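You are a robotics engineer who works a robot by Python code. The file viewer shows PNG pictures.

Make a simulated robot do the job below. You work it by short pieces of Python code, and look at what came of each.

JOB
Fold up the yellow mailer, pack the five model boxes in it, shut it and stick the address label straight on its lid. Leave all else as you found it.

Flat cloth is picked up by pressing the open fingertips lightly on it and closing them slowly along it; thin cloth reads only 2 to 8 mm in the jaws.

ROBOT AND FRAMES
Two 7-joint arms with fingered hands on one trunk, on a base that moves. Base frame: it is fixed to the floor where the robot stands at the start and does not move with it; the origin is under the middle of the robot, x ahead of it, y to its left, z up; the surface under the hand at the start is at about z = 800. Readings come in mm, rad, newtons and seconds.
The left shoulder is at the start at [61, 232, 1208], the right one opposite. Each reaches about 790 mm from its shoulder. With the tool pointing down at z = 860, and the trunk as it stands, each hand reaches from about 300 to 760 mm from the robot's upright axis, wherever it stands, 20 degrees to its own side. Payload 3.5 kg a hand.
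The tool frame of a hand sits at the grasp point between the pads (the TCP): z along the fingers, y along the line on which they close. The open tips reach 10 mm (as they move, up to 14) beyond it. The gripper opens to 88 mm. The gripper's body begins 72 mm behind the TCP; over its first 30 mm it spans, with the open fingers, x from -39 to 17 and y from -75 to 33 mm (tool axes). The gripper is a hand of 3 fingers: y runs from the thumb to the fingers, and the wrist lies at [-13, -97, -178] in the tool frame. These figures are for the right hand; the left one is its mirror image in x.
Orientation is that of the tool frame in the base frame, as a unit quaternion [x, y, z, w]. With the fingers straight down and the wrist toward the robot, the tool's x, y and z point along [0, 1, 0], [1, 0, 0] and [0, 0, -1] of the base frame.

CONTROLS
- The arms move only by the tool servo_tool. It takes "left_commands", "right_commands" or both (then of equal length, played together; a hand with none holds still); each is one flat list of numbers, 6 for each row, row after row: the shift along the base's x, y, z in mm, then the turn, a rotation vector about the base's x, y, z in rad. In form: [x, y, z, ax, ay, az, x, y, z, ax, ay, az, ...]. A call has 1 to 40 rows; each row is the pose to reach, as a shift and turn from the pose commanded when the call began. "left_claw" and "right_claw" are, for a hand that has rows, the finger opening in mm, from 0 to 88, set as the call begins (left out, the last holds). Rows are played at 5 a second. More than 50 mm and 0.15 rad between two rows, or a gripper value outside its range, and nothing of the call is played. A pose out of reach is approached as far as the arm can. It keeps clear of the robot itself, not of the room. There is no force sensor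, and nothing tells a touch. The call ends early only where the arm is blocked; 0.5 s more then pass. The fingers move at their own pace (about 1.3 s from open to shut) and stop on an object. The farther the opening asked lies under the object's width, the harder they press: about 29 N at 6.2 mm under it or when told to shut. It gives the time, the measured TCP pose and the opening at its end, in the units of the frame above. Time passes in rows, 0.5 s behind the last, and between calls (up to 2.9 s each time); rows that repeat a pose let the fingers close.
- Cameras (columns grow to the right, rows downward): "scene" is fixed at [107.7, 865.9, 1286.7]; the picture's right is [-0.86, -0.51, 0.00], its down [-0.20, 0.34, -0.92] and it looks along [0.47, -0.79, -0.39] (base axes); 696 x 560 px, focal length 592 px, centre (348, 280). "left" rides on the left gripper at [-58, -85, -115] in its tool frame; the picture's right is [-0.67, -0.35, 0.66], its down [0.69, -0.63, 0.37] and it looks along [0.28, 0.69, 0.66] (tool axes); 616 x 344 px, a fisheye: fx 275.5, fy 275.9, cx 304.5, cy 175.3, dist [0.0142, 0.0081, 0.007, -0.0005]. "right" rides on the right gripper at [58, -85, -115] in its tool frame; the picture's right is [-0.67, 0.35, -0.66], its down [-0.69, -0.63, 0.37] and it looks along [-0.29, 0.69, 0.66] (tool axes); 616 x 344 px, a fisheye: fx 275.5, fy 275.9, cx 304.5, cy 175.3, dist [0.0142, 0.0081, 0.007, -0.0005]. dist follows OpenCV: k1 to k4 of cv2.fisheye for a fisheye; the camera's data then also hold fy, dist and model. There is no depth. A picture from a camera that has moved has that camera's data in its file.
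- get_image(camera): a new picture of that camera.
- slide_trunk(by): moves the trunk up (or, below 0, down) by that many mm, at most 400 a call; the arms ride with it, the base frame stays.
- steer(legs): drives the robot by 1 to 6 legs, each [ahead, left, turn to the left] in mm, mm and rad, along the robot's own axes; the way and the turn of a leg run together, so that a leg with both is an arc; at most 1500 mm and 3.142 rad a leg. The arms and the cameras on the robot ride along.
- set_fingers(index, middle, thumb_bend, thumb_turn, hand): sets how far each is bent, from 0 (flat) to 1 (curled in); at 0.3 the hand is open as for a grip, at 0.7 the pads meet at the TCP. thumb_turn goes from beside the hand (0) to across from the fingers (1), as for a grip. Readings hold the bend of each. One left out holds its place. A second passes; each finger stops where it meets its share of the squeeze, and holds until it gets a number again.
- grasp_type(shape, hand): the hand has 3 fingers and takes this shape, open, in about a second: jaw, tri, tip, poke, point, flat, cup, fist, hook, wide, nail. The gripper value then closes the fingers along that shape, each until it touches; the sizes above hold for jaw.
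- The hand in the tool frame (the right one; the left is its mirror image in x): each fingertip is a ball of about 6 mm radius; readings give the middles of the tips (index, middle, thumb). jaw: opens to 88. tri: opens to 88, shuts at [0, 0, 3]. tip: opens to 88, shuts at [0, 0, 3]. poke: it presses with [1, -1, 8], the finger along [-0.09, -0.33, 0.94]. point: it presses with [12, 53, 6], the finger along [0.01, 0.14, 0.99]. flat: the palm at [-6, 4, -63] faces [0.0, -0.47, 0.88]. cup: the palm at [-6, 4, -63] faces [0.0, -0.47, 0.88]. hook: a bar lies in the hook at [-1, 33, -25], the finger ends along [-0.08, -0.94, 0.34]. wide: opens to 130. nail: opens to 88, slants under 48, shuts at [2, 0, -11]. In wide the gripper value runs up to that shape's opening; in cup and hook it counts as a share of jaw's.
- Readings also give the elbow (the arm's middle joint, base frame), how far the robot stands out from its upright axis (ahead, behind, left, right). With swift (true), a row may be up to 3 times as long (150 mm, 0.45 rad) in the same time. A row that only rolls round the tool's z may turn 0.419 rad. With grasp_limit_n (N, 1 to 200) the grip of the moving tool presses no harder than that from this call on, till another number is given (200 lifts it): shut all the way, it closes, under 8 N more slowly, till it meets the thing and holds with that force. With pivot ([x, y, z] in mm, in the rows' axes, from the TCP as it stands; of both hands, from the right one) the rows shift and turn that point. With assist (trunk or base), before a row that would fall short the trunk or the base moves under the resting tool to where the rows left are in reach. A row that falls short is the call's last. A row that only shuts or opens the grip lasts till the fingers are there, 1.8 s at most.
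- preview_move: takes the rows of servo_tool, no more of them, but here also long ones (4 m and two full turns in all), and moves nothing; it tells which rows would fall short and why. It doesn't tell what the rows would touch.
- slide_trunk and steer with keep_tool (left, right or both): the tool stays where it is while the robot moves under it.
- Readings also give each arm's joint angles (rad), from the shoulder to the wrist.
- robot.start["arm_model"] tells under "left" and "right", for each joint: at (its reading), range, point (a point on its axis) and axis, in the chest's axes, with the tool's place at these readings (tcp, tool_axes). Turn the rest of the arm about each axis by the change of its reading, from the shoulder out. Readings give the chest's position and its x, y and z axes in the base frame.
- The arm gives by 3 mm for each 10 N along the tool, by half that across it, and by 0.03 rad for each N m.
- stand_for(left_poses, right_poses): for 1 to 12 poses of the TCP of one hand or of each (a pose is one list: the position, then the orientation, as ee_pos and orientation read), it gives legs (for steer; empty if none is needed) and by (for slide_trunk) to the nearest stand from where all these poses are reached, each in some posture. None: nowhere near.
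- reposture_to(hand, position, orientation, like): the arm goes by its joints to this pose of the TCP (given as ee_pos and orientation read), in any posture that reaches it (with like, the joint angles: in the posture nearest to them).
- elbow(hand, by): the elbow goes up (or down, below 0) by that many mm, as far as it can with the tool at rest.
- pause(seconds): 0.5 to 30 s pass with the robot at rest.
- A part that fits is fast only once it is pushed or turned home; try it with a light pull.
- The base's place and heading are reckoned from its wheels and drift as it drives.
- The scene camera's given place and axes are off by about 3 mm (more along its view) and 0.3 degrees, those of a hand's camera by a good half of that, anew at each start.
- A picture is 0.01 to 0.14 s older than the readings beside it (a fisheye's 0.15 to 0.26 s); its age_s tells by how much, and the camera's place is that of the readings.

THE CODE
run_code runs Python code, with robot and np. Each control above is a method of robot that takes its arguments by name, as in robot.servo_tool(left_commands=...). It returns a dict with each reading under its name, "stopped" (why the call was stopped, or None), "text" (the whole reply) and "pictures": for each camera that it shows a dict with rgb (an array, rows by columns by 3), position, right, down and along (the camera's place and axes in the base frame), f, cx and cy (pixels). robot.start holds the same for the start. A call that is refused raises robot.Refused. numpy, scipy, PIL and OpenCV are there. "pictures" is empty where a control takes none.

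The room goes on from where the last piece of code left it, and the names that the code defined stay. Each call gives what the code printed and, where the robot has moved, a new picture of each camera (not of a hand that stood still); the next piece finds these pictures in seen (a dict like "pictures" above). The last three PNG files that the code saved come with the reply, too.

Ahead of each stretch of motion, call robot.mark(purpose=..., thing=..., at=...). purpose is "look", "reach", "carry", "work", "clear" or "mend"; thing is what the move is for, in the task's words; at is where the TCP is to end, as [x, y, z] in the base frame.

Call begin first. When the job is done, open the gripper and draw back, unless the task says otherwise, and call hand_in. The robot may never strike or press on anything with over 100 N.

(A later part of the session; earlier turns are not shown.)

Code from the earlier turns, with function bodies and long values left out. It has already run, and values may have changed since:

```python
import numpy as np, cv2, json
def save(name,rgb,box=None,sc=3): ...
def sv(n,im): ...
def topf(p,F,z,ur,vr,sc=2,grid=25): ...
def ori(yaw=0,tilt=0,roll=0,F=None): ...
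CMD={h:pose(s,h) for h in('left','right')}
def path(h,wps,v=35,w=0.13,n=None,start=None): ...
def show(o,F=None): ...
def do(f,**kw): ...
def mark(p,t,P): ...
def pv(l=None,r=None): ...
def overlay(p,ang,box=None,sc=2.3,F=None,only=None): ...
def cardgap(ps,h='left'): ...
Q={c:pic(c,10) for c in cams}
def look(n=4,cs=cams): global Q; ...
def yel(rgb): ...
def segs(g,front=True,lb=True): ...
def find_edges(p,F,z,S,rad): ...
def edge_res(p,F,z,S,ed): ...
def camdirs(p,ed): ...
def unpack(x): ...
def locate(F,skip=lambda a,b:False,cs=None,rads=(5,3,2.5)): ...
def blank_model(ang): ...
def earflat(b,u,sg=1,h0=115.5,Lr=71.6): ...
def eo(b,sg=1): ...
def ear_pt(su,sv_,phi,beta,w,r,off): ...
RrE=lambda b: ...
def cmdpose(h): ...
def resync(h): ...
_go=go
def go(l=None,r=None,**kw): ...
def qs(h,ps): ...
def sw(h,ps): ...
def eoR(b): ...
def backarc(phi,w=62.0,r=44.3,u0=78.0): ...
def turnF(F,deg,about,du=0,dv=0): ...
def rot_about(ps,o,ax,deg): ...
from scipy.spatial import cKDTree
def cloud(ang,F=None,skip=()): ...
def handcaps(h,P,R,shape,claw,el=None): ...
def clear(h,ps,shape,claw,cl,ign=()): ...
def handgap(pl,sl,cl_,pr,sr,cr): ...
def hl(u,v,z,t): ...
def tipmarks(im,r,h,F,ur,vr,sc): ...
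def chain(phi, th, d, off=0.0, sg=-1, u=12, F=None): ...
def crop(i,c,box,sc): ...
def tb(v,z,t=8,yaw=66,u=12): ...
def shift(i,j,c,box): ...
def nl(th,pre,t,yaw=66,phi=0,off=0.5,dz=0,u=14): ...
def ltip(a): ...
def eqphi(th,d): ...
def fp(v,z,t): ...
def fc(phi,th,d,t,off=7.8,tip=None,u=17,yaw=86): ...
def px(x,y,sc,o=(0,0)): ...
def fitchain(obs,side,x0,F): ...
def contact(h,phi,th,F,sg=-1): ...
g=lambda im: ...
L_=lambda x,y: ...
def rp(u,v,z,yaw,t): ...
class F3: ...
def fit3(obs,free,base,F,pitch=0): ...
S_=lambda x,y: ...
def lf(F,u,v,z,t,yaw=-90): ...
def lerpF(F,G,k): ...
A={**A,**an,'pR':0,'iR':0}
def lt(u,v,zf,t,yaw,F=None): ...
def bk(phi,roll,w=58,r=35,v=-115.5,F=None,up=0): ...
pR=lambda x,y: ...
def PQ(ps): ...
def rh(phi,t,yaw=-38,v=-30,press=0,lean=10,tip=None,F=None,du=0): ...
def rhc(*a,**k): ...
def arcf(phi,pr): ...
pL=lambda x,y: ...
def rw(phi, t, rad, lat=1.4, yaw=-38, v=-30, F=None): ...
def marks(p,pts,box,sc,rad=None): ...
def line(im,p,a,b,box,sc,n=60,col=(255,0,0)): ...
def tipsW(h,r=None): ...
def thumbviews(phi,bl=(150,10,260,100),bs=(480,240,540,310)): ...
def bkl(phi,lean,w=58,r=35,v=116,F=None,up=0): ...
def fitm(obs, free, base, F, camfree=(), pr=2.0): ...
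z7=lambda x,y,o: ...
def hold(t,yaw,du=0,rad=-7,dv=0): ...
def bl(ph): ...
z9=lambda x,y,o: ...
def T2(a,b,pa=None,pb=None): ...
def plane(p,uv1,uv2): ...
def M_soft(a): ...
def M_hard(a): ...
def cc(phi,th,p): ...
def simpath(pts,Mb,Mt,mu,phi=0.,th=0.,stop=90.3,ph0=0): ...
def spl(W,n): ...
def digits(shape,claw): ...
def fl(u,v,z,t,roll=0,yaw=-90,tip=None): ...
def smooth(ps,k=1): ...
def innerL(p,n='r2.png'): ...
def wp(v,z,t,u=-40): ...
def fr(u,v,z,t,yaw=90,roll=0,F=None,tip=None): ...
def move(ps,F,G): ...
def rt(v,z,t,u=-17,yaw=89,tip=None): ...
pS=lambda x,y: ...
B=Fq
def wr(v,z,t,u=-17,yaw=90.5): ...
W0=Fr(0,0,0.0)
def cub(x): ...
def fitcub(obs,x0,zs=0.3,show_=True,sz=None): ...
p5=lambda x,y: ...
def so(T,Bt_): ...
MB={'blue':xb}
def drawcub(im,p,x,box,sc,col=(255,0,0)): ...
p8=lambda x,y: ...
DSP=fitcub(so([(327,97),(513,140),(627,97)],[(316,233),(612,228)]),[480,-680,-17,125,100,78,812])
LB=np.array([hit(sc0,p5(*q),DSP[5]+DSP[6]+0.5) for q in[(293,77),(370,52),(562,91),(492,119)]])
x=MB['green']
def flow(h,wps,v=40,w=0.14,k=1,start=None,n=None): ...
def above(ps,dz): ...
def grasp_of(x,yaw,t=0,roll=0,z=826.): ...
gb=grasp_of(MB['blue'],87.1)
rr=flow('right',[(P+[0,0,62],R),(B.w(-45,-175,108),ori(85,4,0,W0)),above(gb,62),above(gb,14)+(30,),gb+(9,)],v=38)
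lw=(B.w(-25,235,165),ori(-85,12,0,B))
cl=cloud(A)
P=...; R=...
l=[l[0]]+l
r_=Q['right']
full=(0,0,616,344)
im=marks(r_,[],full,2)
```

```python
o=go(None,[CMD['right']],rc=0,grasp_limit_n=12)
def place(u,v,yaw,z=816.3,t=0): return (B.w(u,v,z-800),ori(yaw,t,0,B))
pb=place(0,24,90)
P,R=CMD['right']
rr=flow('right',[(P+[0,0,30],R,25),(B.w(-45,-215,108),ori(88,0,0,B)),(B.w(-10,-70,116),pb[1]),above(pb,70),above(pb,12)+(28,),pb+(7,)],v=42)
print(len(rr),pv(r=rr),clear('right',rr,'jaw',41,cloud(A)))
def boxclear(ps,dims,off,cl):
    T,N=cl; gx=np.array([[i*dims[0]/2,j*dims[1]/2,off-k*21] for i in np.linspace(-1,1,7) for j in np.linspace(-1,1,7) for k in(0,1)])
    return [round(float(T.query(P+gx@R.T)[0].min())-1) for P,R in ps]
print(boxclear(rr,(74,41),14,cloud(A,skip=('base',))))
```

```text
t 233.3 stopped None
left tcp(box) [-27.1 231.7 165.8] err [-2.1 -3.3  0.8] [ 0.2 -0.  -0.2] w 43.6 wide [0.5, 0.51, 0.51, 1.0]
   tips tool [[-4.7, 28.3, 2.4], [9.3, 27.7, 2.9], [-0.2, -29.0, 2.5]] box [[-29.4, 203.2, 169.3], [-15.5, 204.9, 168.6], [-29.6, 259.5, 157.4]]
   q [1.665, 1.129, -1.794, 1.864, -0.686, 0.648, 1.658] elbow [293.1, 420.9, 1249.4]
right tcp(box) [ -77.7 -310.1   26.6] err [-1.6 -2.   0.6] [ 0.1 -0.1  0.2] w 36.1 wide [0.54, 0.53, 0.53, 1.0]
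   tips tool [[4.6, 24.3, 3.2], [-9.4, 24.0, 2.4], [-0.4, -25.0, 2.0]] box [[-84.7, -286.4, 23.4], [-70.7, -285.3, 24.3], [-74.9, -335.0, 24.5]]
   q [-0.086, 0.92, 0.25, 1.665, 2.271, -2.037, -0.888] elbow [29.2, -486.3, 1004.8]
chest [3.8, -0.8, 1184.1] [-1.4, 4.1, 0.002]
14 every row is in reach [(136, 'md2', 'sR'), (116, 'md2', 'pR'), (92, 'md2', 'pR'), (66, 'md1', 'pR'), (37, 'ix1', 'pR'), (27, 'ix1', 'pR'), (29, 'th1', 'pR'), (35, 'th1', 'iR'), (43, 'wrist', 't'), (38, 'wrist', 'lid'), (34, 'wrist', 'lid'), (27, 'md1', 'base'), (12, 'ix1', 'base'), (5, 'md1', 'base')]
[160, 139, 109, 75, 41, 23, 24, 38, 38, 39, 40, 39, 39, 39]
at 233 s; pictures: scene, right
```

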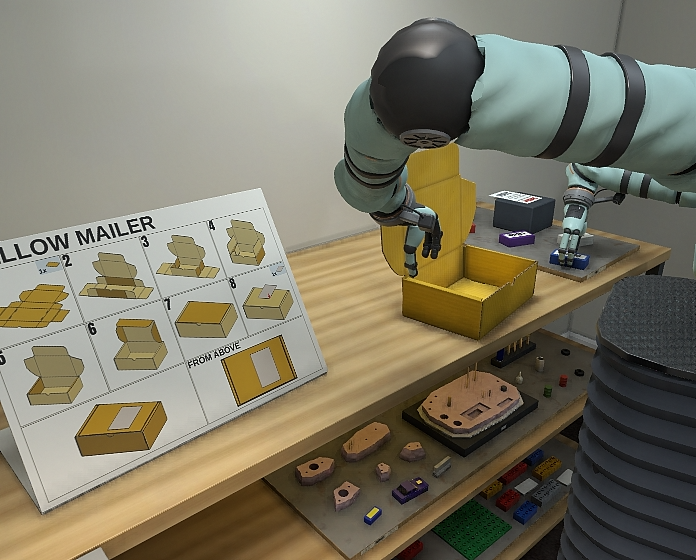

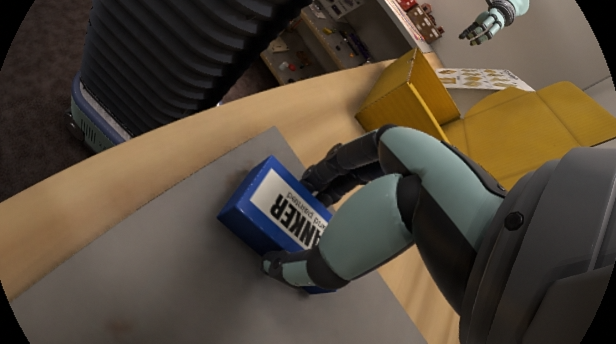

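```python
mark('carry','blue model box',pb[0])
o=go(None,rr)
look(3); r_=Q['right']; l_=Q['left']
sv('r.png',overlay(r_,A,None,2.3))
sv('s.png',overlay(Q['scene'],A,(360,130,640,360),3.7))
```

```text
t 236.7 stopped None
left tcp(box) [-27.7 233.1 166.7] err [-2.7 -1.9  1.7] [ 0.1 -0.  -0.2] w 43.6 wide [0.5, 0.51, 0.51, 1.0]
   tips tool [[-4.7, 28.3, 2.4], [9.3, 27.7, 2.9], [-0.2, -29.0, 2.5]] box [[-30.0, 204.6, 170.2], [-16.1, 206.3, 169.6], [-30.2, 260.9, 158.3]]
   q [1.667, 1.131, -1.794, 1.868, -0.686, 0.646, 1.66] elbow [293.5, 423.6, 1249.3]
right tcp(box) [ 1.8 23.9 16.7] err [ 1.8 -0.1  0.4] [ 0.  -0.1 -0. ] w 36.1 wide [0.54, 0.53, 0.53, 1.0]
   tips tool [[4.6, 24.3, 3.2], [-10.2, 24.0, 3.7], [-0.4, -25.0, 2.0]] box [[-2.8, 48.2, 13.5], [12.0, 47.9, 13.0], [2.2, -1.1, 14.7]]
   q [0.468, 0.501, -0.394, 1.759, 1.599, -1.682, -0.291] elbow [184.7, -362.2, 939.6]
chest [4.3, 0.6, 1183.6] [-1.4, 4.1, 0.002]
at 237 s; pictures: scene, right, r.png, s.png
```

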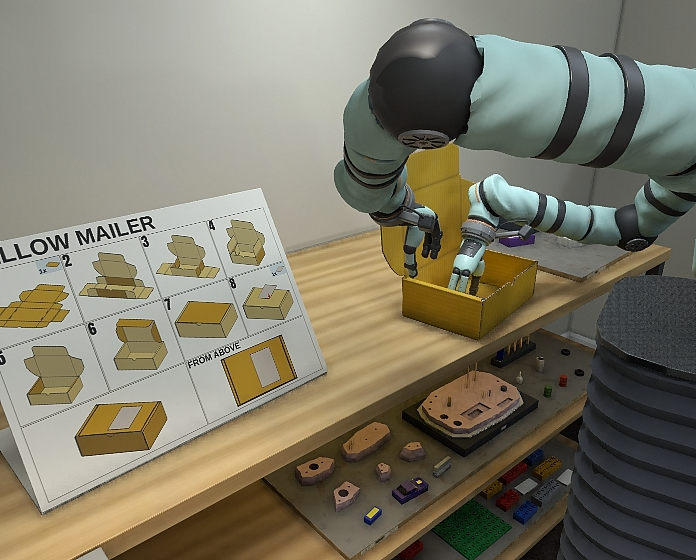

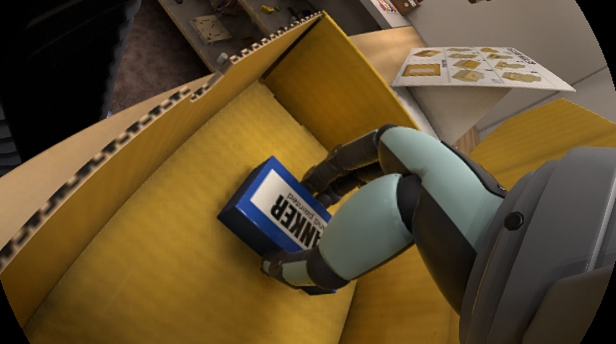

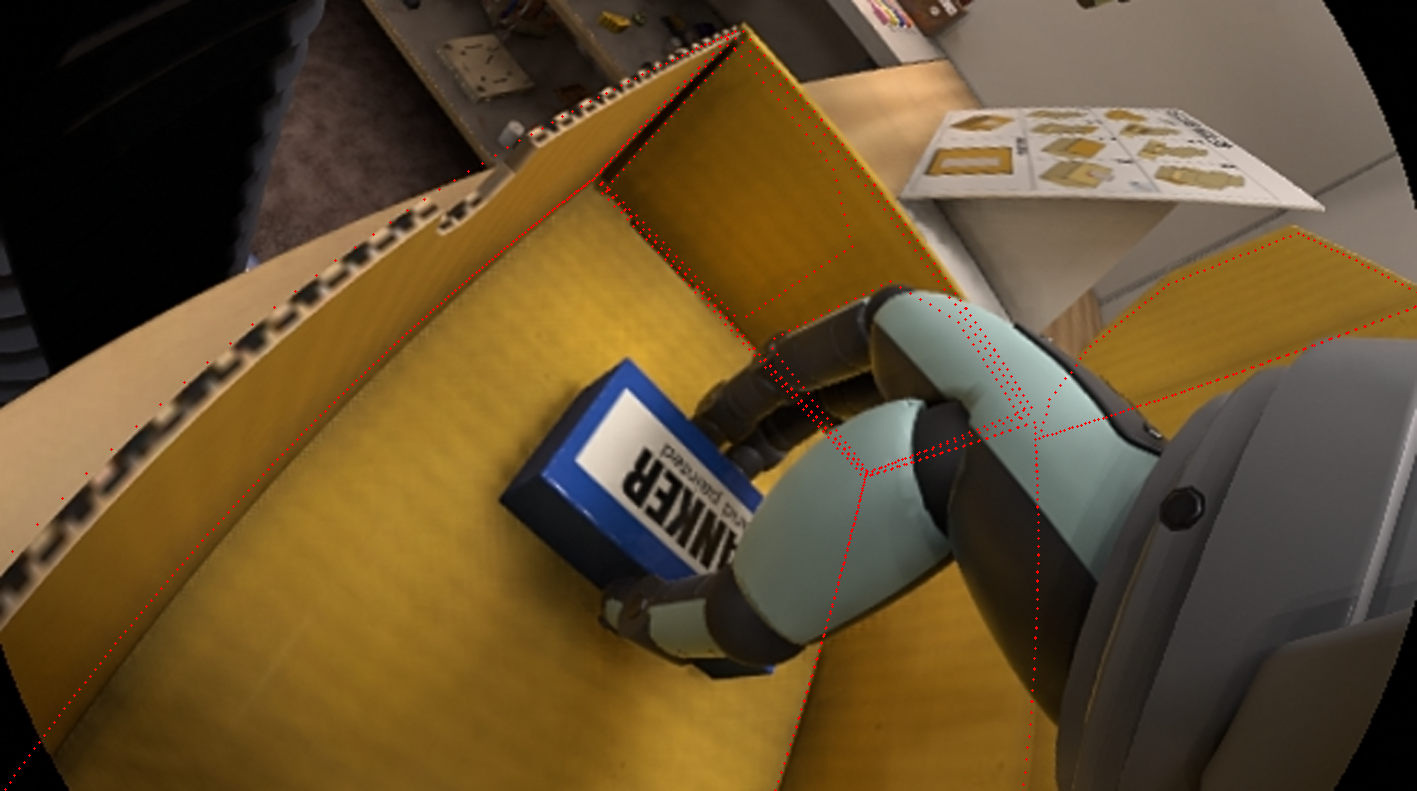

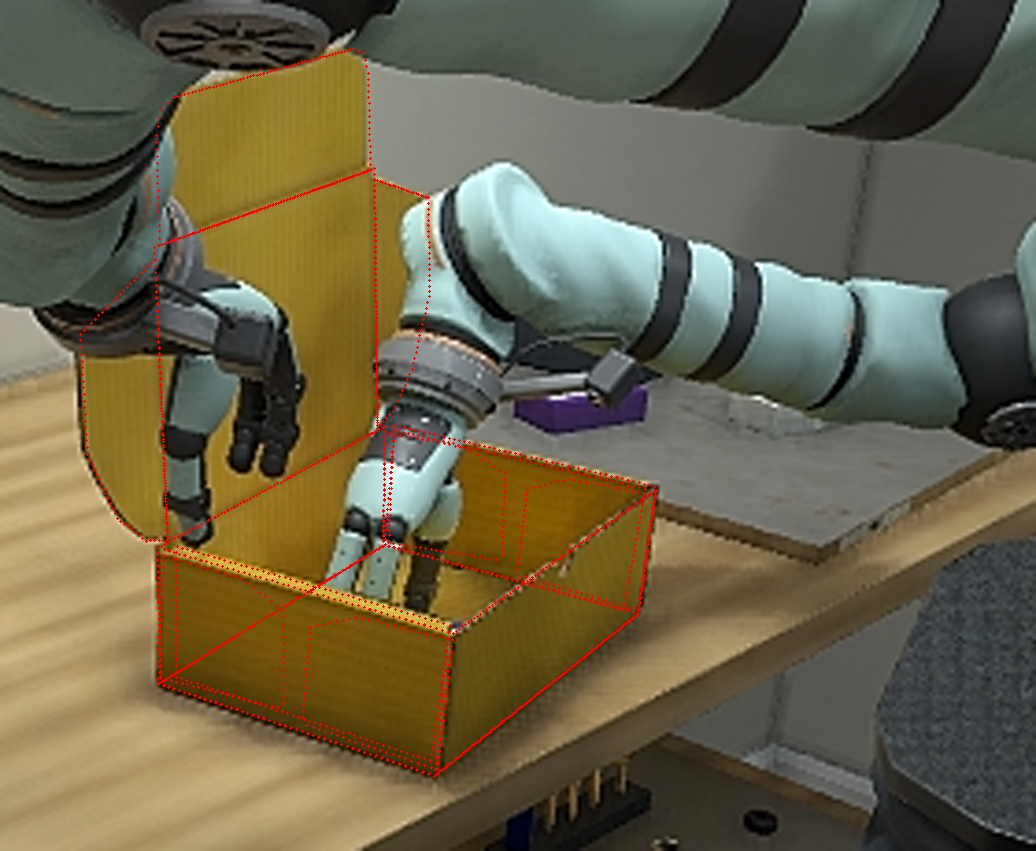

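```python
gw=grasp_of(MB['white'],54.5,z=825)
P,R=CMD['right']
rr=[(P,R),(P+[0,0,1],R)]+flow('right',[(P+[0,0,60],R,28),(B.w(-15,-60,112),ori(85,0,0,B)),(B.w(-30,-200,112),ori(72,0,0,W0)),above(gw,62),above(gw,14)+(28,),gw+(9,)],v=45,start=(P+[0,0,1],R))
print(len(rr),pv(r=rr),clear('right',rr,'jaw',88,cloud(A)))
mark('reach','white model box',gw[0])
o=go(None,rr,rc=102)
look(3); r_=Q['right']
im=marks(r_,[],full,2); drawcub(im,r_,MB['white'],full,2); drawcub(im,r_,MB['purple'],full,2); drawcub(im,r_,DSP,full,2); sv('r.png',im)
sv('l.png',overlay(Q['left'],A,(200,0,460,280),3,only=('base',)))
```

```text
19 every row is in reach [(5, 'md1', 'base'), (6, 'md1', 'base'), (29, 'md1', 'iL'), (37, 'md1', 'iL'), (45, 'th1', 'pR'), (22, 'th1', 'pR'), (32, 'th1', 'pR'), (36, 'md1', 'pR'), (27, 'ix1', 'pR'), (51, 'ix1', 'pR'), (89, 'ix1', 'pR'), (125, 'md2', 'wR'), (158, 'md2', 'wR'), (196, 'md2', 'wR'), (232, 'md2', 'wR'), (255, 'ix2', 'wR'), (264, 'ix2', 'wR'), (268, 'ix2', 'wR'), (271, 'ix2', 'wR')]
t 242.3 stopped None
left tcp(box) [-27.2 230.5 165.2] err [-2.2 -4.5  0.2] [ 0.2 -0.  -0.2] w 43.6 wide [0.5, 0.51, 0.51, 1.0]
   tips tool [[-4.7, 28.3, 2.4], [9.3, 27.7, 2.9], [-0.2, -29.0, 2.5]] box [[-29.5, 202.0, 168.7], [-15.6, 203.6, 168.0], [-29.7, 258.2, 156.8]]
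   q [1.663, 1.127, -1.794, 1.862, -0.686, 0.648, 1.656] elbow [293.5, 423.6, 1249.3]
right tcp(box) [ -39.5 -459.4   24.5] err [ 0.4 -2.3 -0.5] [0.2 0.1 0.2] w 101.3 wide [0.26, 0.26, 0.07, 0.98]
   tips tool [[5.0, 56.8, -2.4], [-10.0, 56.7, 0.0], [-0.2, -57.0, -2.6]] box [[-18.3, -406.5, 27.1], [-4.9, -413.3, 24.7], [-65.1, -510.3, 26.9]]
   q [0.009, 0.955, 0.478, 1.143, 2.152, -1.943, -0.925] elbow [50.2, -493.4, 1016.6]
chest [2.8, -1.6, 1185.1] [-1.4, 4.1, 0.002]
at 242 s; pictures: scene, right, r.png, l.png
```

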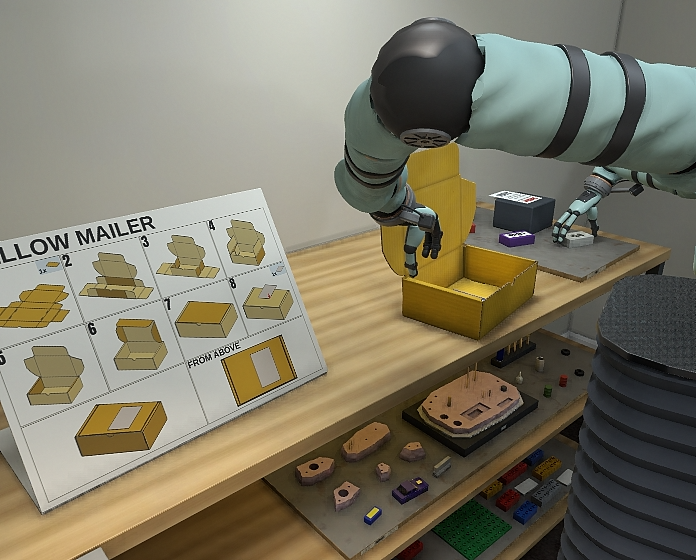

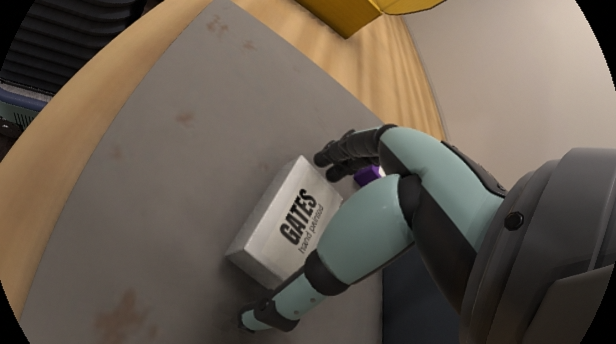

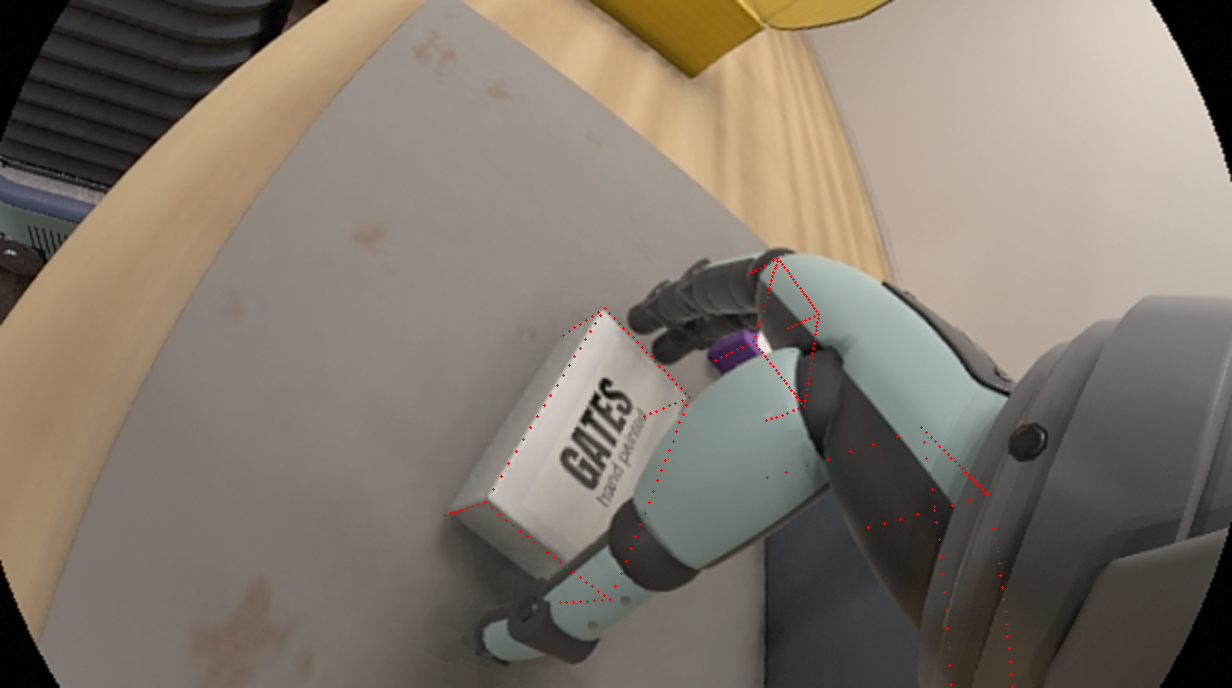

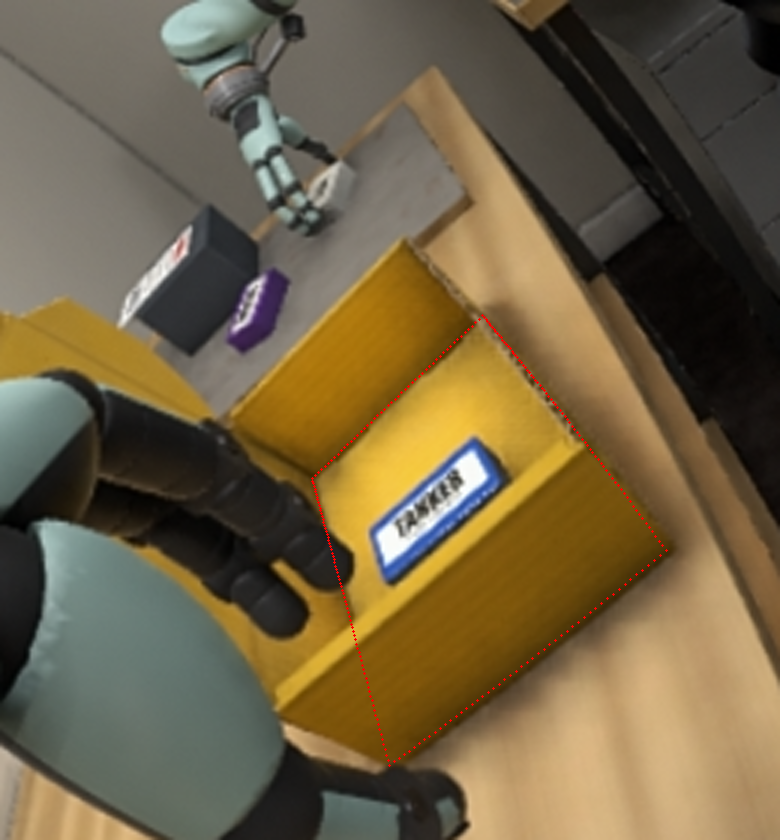

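```python
pw=place(0,71,0,z=815.3)
P,R=CMD['right']
rr=flow('right',[(P+[0,0,30],R,25),(B.w(-35,-230,108),ori(30,0,0,B)),(B.w(-8,-60,116),ori(8,0,0,B)),(B.w(0,55,105),pw[1]),above(pw,60),above(pw,12)+(24,),pw+(7,)],v=45)
print(len(rr),pv(r=rr),clear('right',rr,'jaw',74,cloud(A)))
print(boxclear(rr,(41,74),13,cloud(A,skip=('base',))),min(handgap([CMD['left']],'jaw',44,rr,'jaw',74)))
```

```text
18 every row is in reach [(261, 'ix2', 'wR'), (234, 'ix2', 'wR'), (198, 'ix2', 'wR'), (161, 'ix2', 'wR'), (127, 'ix2', 'wR'), (98, 'ix2', 'wR'), (71, 'ix1', 'sR'), (40, 'ix1', 'pR'), (27, 'ix1', 'pR'), (32, 'th1', 'pR'), (40, 'th1', 'f'), (37, 'md2', 'lid'), (34, 'th1', 'f'), (28, 'th1', 'f'), (25, 'ix2', 'pL'), (22, 'ix2', 'pL'), (11, 'ix1', 'base'), (4, 'md1', 'base')]
[282, 254, 217, 180, 142, 102, 64, 31, 24, 26, 40, 42, 41, 27, 19, 18, 18, 18] (69, 'ix2', 'cam')
at 242 s; pictures: scene
```

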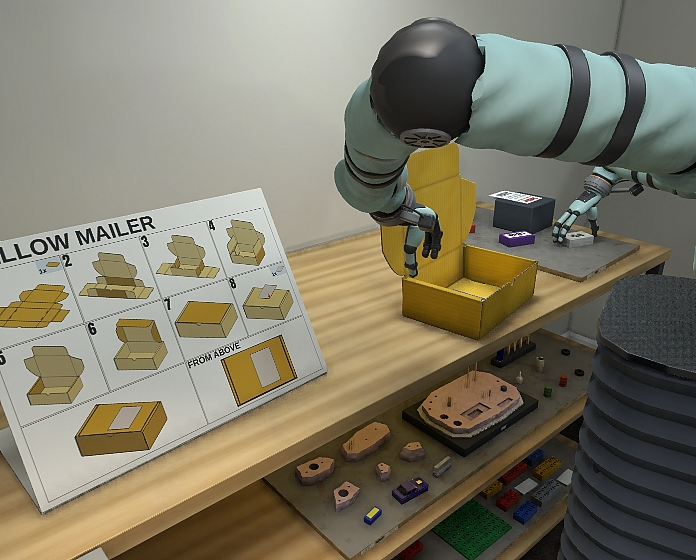

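```python
o=go(None,[CMD['right']],rc=0,grasp_limit_n=12,quiet=True); print(o['right_grip_width'],o['right_fingertips'])
assert 66<o['right_grip_width']<78
mark('carry','white model box',pw[0])
o=go(None,rr)
look(3); r_=Q['right']
sv('r.png',overlay(r_,A,None,2.3,only=('base','f','b','iL','iR')))
```

```text
72.7 [[4.9, 41.5, 3.6], [-10.1, 40.5, 3.4], [-0.4, -41.8, 3.4]]
t 248.3 stopped None
left tcp(box) [-27.8 234.3 165.9] err [-2.8 -0.7  0.9] [ 0.1 -0.  -0.2] w 43.6 wide [0.5, 0.51, 0.51, 1.0]
   tips tool [[-4.7, 28.3, 2.4], [9.3, 27.7, 2.9], [-0.2, -29.0, 2.5]] box [[-30.2, 205.8, 169.4], [-16.3, 207.5, 168.8], [-30.4, 262.1, 157.5]]
   q [1.665, 1.129, -1.794, 1.864, -0.686, 0.646, 1.658] elbow [290.7, 421.0, 1250.1]
right tcp(box) [-0.5 72.3 16.6] err [-0.5  1.3  1.3] [-0.2 -0.6  0.2] w 71.6 wide [0.38, 0.39, 0.37, 0.98]
   tips tool [[3.9, 39.6, 4.0], [-8.8, 40.2, 2.7], [1.4, -42.0, 3.3]] box [[39.1, 76.3, 13.0], [39.8, 63.6, 14.3], [-42.5, 73.5, 12.9]]
   q [0.524, 0.358, -0.812, 1.941, 0.63, -2.016, 1.782] elbow [194.8, -312.5, 924.9]
chest [3.4, 0.3, 1182.9] [-1.4, 4.1, 0.002]
at 248 s; pictures: scene, right, r.png
```

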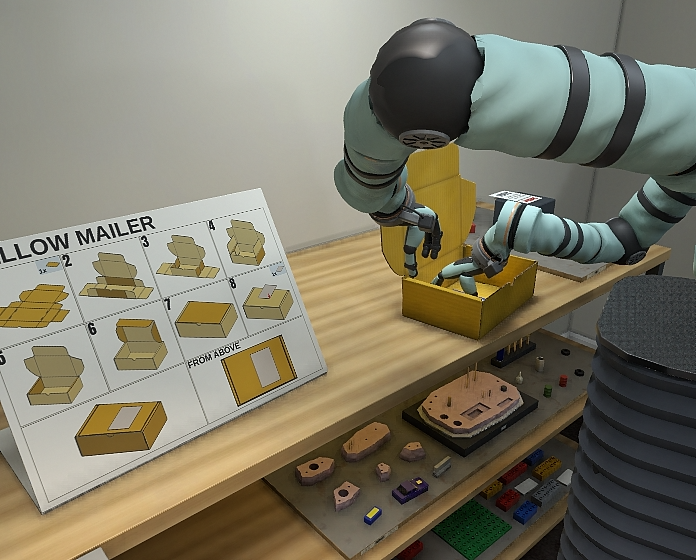

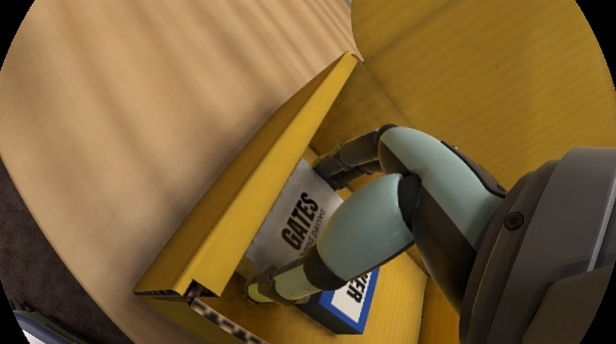

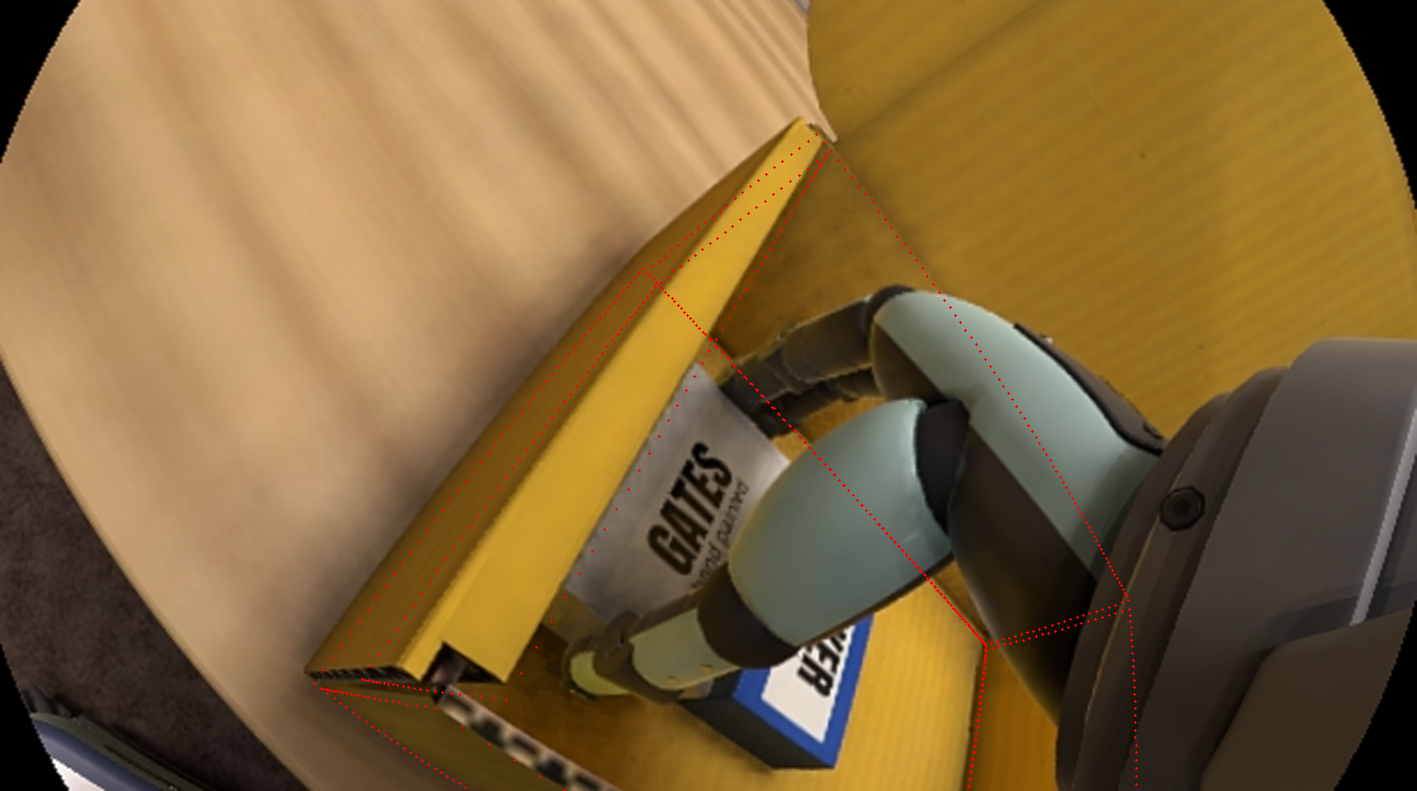

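```python
def solid(x):
    C=cub(x); t=np.linspace(0,1,25); P=[C[0]+a*(C[1]-C[0])+b*(C[3]-C[0]) for a in t for b in t]
    for i in range(4): P+=[C[i]+a*(C[(i+1)%4]-C[i])+b*(C[i+4]-C[i]) for a in t for b in t[::2]]
    return P
t_=np.linspace(0,1,20)
DP=solid(DSP)+[LB[0]+a*(LB[1]-LB[0])+b*(LB[3]-LB[0]) for a in t_ for b in t_]; dcl=(cKDTree(np.array(DP)),['disp']*len(DP))
gp=grasp_of(MB['purple'],52.4,z=825)
P,R=CMD['right']
rr=[(P,R),(P+[0,0,1],R)]+flow('right',[(P+[0,0,70],R,28),(B.w(-12,10,114),ori(4,0,0,B)),(B.w(-10,-190,114),ori(30,0,0,B)),above(gp,66),above(gp,14)+(28,),gp+(9,)],v=45,start=(P+[0,0,1],R))
print(len(rr),pv(r=rr),[c[0] for c in clear('right',rr,'wide',100,cloud(A))],[c[0] for c in clear('right',rr,'wide',102,dcl)])
mark('reach','purple model box',gp[0])
o=go(None,rr,rc=98)
look(3); r_=Q['right']
im=marks(r_,[],full,2); drawcub(im,r_,MB['red'],full,2); drawcub(im,r_,MB['purple'],full,2); drawcub(im,r_,DSP,full,2); sv('r.png',im)
sv('l.png',overlay(Q['left'],A,(200,0,460,280),3,only=('base','sR','sL')))
sv('s.png',overlay(Q['scene'],A,(360,130,640,360),3.7))
```

```text
19 every row is in reach [10, 11, 12, 12, 20, 28, 31, 31, 31, 31, 30, 42, 63, 95, 126, 146, 155, 162, 166] [478, 478, 483, 483, 469, 440, 403, 361, 319, 279, 238, 192, 143, 94, 51, 28, 23, 23, 23]
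t 253.3 stopped None
left tcp(box) [-25.6 231.9 166.7] err [-0.6 -3.1  1.7] [ 0.2 -0.  -0.2] w 43.6 wide [0.5, 0.51, 0.51, 1.0]
   tips tool [[-4.7, 28.3, 2.4], [9.3, 27.7, 2.9], [-0.2, -29.0, 2.5]] box [[-27.9, 203.4, 170.2], [-14.0, 205.1, 169.5], [-28.1, 259.7, 158.3]]
   q [1.667, 1.131, -1.794, 1.866, -0.686, 0.646, 1.66] elbow [290.7, 421.0, 1250.1]
right tcp(box) [  76.  -375.    23.4] err [ 0.4 -3.1 -1.6] [ 0.1  0.1 -0.1] w 99.7 wide [0.27, 0.27, 0.08, 0.98]
   tips tool [[4.8, 55.2, -0.6], [-8.8, 54.7, 0.4], [-0.2, -54.6, -2.0]] box [[98.9, -324.5, 24.1], [110.5, -331.6, 23.0], [49.5, -422.7, 25.3]]
   q [0.347, 0.922, 0.183, 1.054, 1.977, -1.738, -0.819] elbow [140.2, -474.8, 1012.3]
chest [4.5, -1.4, 1184.1] [-1.4, 4.1, 0.002]
at 253 s; pictures: scene, right, r.png, l.png, s.png
```

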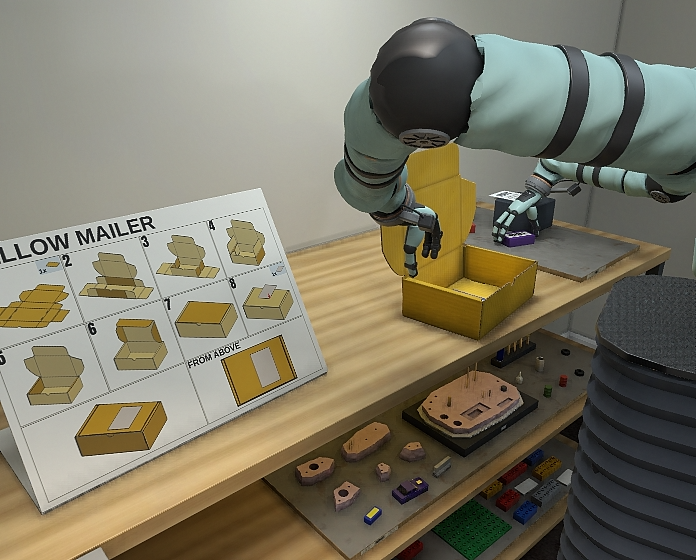

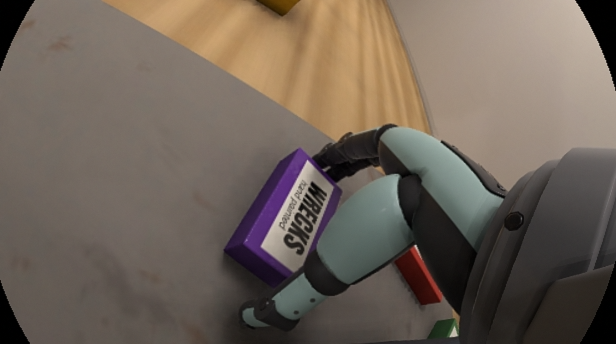

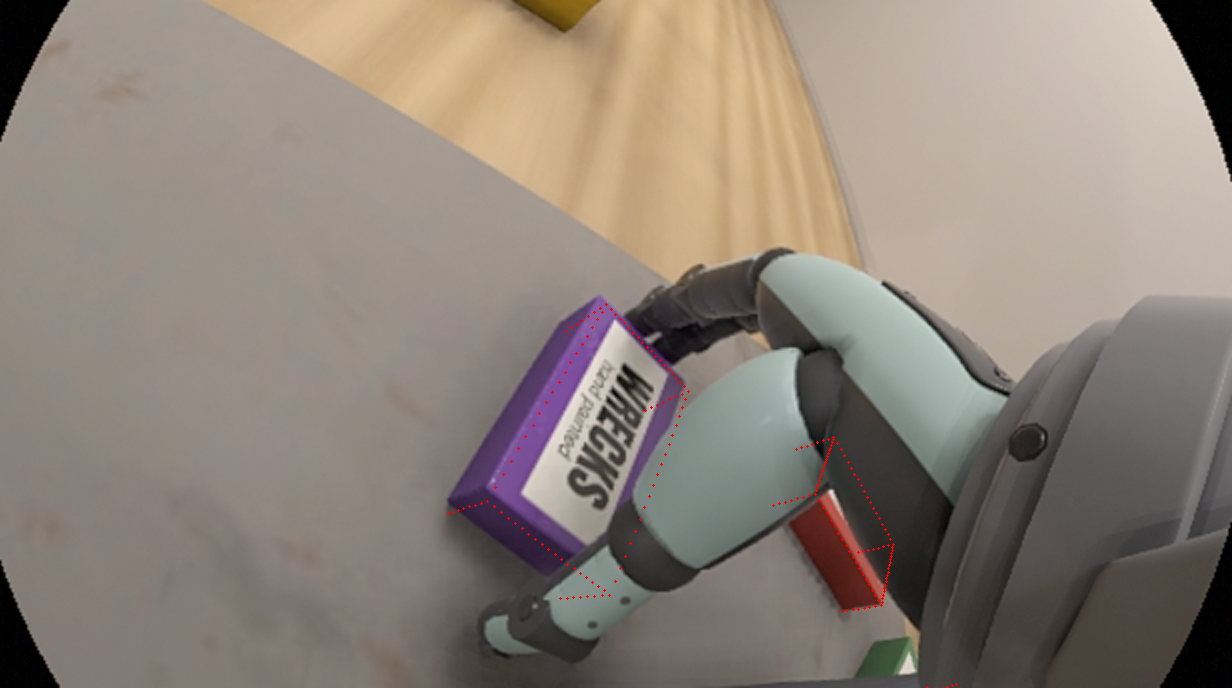

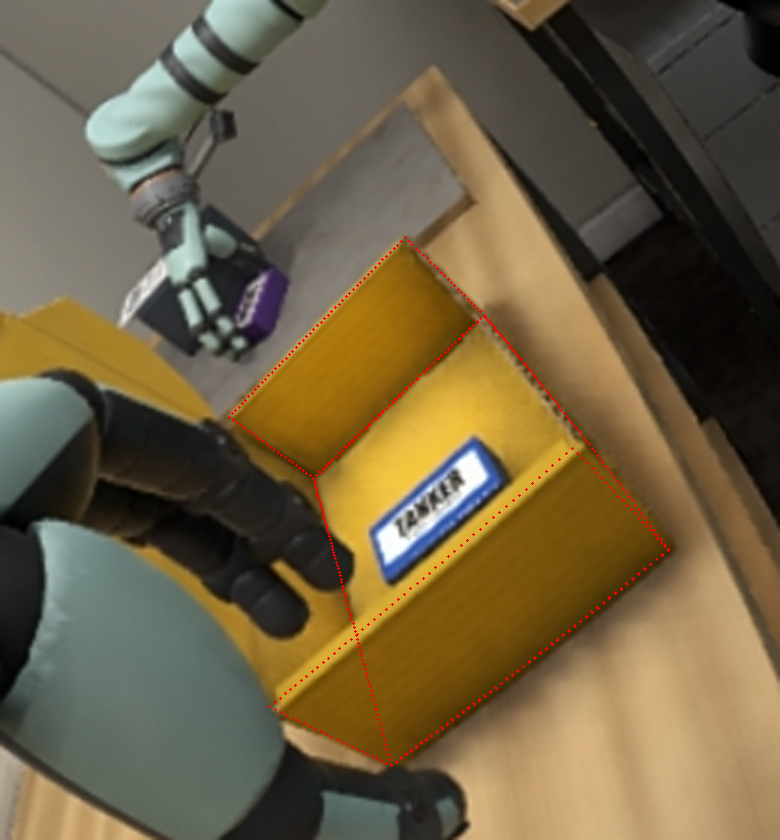

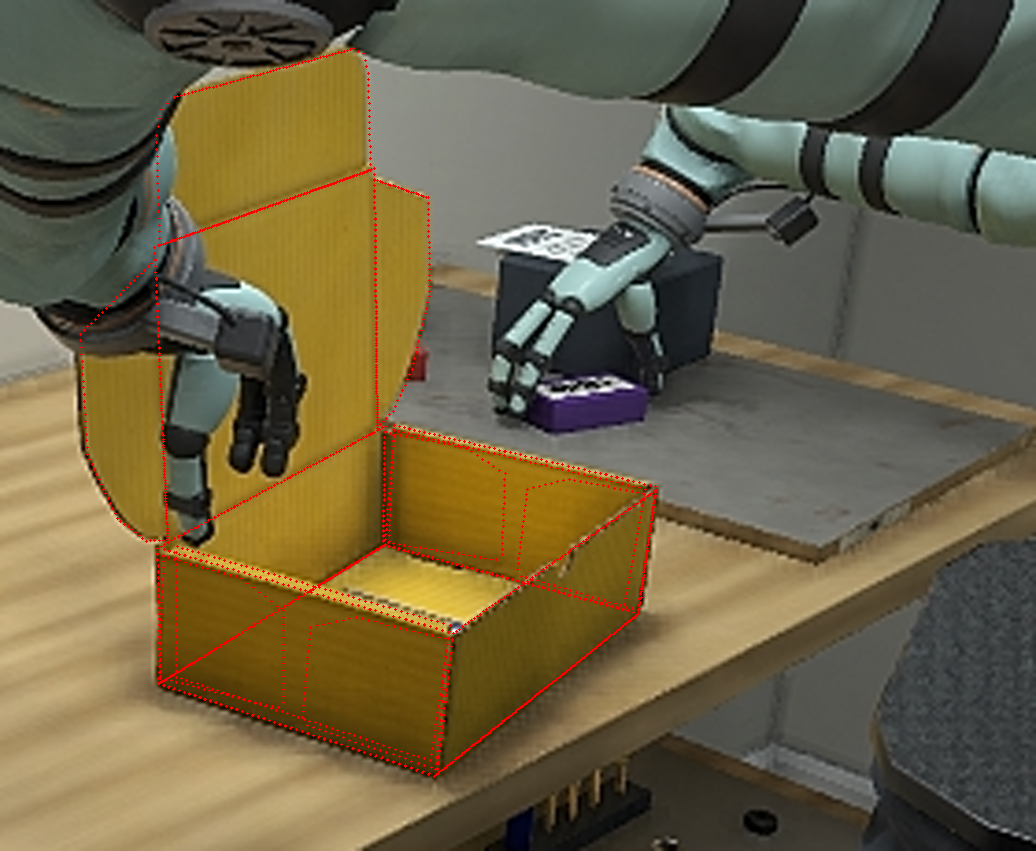

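```python
import inspect
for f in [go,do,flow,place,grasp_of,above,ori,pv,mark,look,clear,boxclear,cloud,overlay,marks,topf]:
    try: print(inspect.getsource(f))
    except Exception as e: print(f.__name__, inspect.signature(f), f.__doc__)
print(A); print(MB); print(CMD)
```

```text
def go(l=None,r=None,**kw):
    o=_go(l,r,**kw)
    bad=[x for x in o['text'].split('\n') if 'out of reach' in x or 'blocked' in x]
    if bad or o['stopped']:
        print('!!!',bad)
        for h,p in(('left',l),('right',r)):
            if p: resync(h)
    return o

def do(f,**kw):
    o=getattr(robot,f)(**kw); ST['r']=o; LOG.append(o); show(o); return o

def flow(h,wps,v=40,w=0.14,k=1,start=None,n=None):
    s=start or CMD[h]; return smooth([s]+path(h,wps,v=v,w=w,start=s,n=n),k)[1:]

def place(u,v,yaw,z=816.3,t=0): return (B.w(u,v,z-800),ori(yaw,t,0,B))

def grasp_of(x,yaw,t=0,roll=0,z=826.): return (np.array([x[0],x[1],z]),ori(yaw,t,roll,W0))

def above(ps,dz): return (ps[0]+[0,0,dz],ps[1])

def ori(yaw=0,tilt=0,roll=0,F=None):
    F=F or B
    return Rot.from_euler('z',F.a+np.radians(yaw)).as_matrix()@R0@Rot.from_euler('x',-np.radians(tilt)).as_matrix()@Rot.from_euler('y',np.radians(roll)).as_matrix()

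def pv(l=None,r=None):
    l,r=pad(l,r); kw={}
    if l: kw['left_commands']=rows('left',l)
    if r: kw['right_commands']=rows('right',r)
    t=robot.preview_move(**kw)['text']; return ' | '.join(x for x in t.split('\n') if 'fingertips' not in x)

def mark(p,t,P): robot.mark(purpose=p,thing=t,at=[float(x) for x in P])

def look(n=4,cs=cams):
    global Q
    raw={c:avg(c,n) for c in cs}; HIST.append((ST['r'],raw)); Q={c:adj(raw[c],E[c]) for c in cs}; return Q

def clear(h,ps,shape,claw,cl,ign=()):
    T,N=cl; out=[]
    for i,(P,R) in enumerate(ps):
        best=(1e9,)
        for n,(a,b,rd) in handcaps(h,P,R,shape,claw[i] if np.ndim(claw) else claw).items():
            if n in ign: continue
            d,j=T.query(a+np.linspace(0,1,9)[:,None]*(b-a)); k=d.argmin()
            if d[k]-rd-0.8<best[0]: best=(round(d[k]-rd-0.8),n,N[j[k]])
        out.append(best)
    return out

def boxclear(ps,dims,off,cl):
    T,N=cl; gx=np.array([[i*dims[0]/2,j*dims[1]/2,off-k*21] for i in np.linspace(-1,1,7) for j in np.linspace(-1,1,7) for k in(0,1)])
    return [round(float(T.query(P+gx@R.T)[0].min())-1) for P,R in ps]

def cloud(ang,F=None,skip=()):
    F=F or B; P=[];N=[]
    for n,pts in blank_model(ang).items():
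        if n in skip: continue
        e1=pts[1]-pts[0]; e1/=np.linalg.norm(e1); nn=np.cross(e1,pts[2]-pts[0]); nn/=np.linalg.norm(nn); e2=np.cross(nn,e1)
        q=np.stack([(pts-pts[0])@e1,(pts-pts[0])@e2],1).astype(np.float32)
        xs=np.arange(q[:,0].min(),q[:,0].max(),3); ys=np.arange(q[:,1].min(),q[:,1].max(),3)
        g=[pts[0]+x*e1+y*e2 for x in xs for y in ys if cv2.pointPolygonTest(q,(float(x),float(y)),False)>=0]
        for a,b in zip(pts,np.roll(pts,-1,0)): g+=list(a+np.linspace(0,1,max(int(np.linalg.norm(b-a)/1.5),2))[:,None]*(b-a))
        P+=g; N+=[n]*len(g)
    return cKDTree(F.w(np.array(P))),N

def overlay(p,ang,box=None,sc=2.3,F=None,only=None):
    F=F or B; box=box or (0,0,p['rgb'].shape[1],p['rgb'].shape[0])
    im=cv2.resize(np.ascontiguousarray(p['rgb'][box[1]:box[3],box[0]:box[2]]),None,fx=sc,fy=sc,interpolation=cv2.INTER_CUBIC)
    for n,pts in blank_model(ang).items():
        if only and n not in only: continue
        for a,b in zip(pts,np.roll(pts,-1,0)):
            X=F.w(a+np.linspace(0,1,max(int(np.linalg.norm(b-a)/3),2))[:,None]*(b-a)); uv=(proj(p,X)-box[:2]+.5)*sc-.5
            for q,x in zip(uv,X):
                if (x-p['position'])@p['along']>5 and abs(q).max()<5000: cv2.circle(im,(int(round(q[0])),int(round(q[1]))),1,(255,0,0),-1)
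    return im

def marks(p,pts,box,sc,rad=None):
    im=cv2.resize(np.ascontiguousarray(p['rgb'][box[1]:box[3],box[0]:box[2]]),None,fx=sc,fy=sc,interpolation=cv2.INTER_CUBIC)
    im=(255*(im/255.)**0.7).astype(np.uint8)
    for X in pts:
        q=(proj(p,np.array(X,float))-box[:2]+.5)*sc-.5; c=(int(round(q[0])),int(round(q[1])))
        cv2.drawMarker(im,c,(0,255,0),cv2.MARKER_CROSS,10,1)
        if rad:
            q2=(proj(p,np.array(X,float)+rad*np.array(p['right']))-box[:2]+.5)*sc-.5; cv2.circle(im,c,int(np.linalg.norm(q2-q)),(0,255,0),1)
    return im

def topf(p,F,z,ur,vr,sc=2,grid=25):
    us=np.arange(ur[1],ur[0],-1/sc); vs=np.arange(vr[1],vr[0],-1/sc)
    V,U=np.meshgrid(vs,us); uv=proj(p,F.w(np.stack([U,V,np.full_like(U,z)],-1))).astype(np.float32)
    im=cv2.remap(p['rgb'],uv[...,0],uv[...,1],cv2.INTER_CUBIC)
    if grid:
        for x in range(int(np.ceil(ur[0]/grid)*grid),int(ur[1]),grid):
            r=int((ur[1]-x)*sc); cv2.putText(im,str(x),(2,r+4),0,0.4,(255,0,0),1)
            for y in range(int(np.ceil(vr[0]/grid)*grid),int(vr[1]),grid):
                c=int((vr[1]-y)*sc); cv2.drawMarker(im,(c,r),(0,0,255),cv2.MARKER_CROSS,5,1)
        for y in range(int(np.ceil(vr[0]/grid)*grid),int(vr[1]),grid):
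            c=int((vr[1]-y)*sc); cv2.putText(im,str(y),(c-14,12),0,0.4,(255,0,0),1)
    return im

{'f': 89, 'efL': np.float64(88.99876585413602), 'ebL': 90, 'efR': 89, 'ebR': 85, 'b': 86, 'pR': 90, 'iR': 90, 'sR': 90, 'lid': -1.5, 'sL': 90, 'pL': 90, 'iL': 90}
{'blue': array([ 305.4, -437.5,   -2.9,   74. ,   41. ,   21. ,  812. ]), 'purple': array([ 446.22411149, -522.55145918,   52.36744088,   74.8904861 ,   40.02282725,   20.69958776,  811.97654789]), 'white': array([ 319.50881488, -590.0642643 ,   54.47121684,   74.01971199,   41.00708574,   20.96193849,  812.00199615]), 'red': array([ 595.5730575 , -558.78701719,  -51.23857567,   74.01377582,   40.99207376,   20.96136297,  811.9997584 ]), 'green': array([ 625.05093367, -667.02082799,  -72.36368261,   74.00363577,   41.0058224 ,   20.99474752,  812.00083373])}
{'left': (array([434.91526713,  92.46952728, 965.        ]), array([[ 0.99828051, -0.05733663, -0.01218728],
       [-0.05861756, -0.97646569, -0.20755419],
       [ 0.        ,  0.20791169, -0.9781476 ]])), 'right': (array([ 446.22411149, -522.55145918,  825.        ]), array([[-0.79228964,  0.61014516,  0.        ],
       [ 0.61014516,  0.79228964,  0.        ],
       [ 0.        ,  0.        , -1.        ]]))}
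at 253 s; pictures: none, as the robot has not moved
```

```python
look(3)
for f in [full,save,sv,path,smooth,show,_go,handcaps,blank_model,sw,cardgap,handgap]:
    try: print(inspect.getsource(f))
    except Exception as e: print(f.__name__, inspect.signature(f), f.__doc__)
```

```text
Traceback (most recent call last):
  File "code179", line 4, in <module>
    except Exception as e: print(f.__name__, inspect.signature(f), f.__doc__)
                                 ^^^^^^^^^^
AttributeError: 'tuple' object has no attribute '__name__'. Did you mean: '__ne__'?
at 253 s; pictures: none, as the robot has not moved
```

```python
save('s.png',Q['scene']['rgb'],None,1.6); save('l.png',Q['left']['rgb'],None,2); save('r.png',Q['right']['rgb'],None,2)
g0=CMD['right']
pl=place(0,-24,0,z=815.3)
wps=[above(g0,45),(np.array([440,-430,925.]),ori(40,0,0,W0)),(B.w(0,-120,128),ori(8,0,0,B)),(B.w(0,-34,122),pl[1]),above(pl,70),above(pl,12),pl]
ps=flow('right',wps,v=42,w=0.14)
cl=cloud(A)
print(len(ps)); print(np.round([B.l(p[0]) for p in ps]))
print(clear('right',ps,'wide',74,cl)); print(boxclear(ps,(41,74),-8,cl))
print(clear('right',ps,'wide',74,dcl)); print(boxclear(ps,(41,74),-8,dcl))
print(handgap([CMD['left']],'wide',44,ps,'wide',74))
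print(pv(None,ps))
```

```text
14
[[  74. -365.   61.]
 [  69. -342.   87.]
 [  62. -309.  107.]
 [  54. -277.  121.]
 [  44. -246.  126.]
 [  33. -215.  126.]
 [  23. -185.  127.]
 [  12. -154.  127.]
 [   4. -122.  127.]
 [   0.  -85.  125.]
 [  -0.  -51.  116.]
 [  -0.  -31.   92.]
 [  -0.  -25.   55.]
 [  -0.  -24.   15.]]
[(152, 'ix2', 'wR'), (124, 'ix2', 'wR'), (92, 'ix2', 'wR'), (62, 'ix2', 'wR'), (36, 'ix1', 'wR'), (17, 'ix1', 'wR'), (11, 'md1', 'wR'), (18, 'md1', 'wR'), (26, 'md1', 'wR'), (29, 'md1', 'lid'), (29, 'md1', 'lid'), (26, 'th1', 'f'), (22, 'th1', 'f'), (4, 'ix1', 'base')]
[160, 132, 99, 70, 46, 33, 28, 34, 43, 48, 48, 46, 40, 21]
[(34, 'th1', 'disp'), (59, 'th1', 'disp'), (97, 'th1', 'disp'), (136, 'th1', 'disp'), (175, 'th1', 'disp'), (212, 'th1', 'disp'), (250, 'th1', 'disp'), (286, 'palm2', 'disp'), (315, 'palm2', 'disp'), (347, 'palm2', 'disp'), (377, 'palm2', 'disp'), (390, 'palm2', 'disp'), (391, 'palm2', 'disp'), (389, 'wrist', 'disp')]
[35, 59, 97, 134, 169, 204, 240, 276, 310, 344, 375, 392, 398, 399]
[(520, 'md1', 'ix2'), (494, 'md1', 'ix2'), (462, 'md1', 'ix2'), (431, 'md1', 'ix2'), (402, 'md1', 'ix2'), (375, 'md1', 'ix2'), (347, 'ix2', 'cam'), (306, 'ix2', 'cam'), (264, 'ix2', 'cam'), (221, 'ix2', 'cam'), (181, 'ix2', 'cam'), (156, 'ix2', 'cam'), (146, 'ix1', 'cam'), (147, 'ix1', 'cam')]
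every row is in reach
at 253 s; pictures: scene, s.png, l.png, r.png
```

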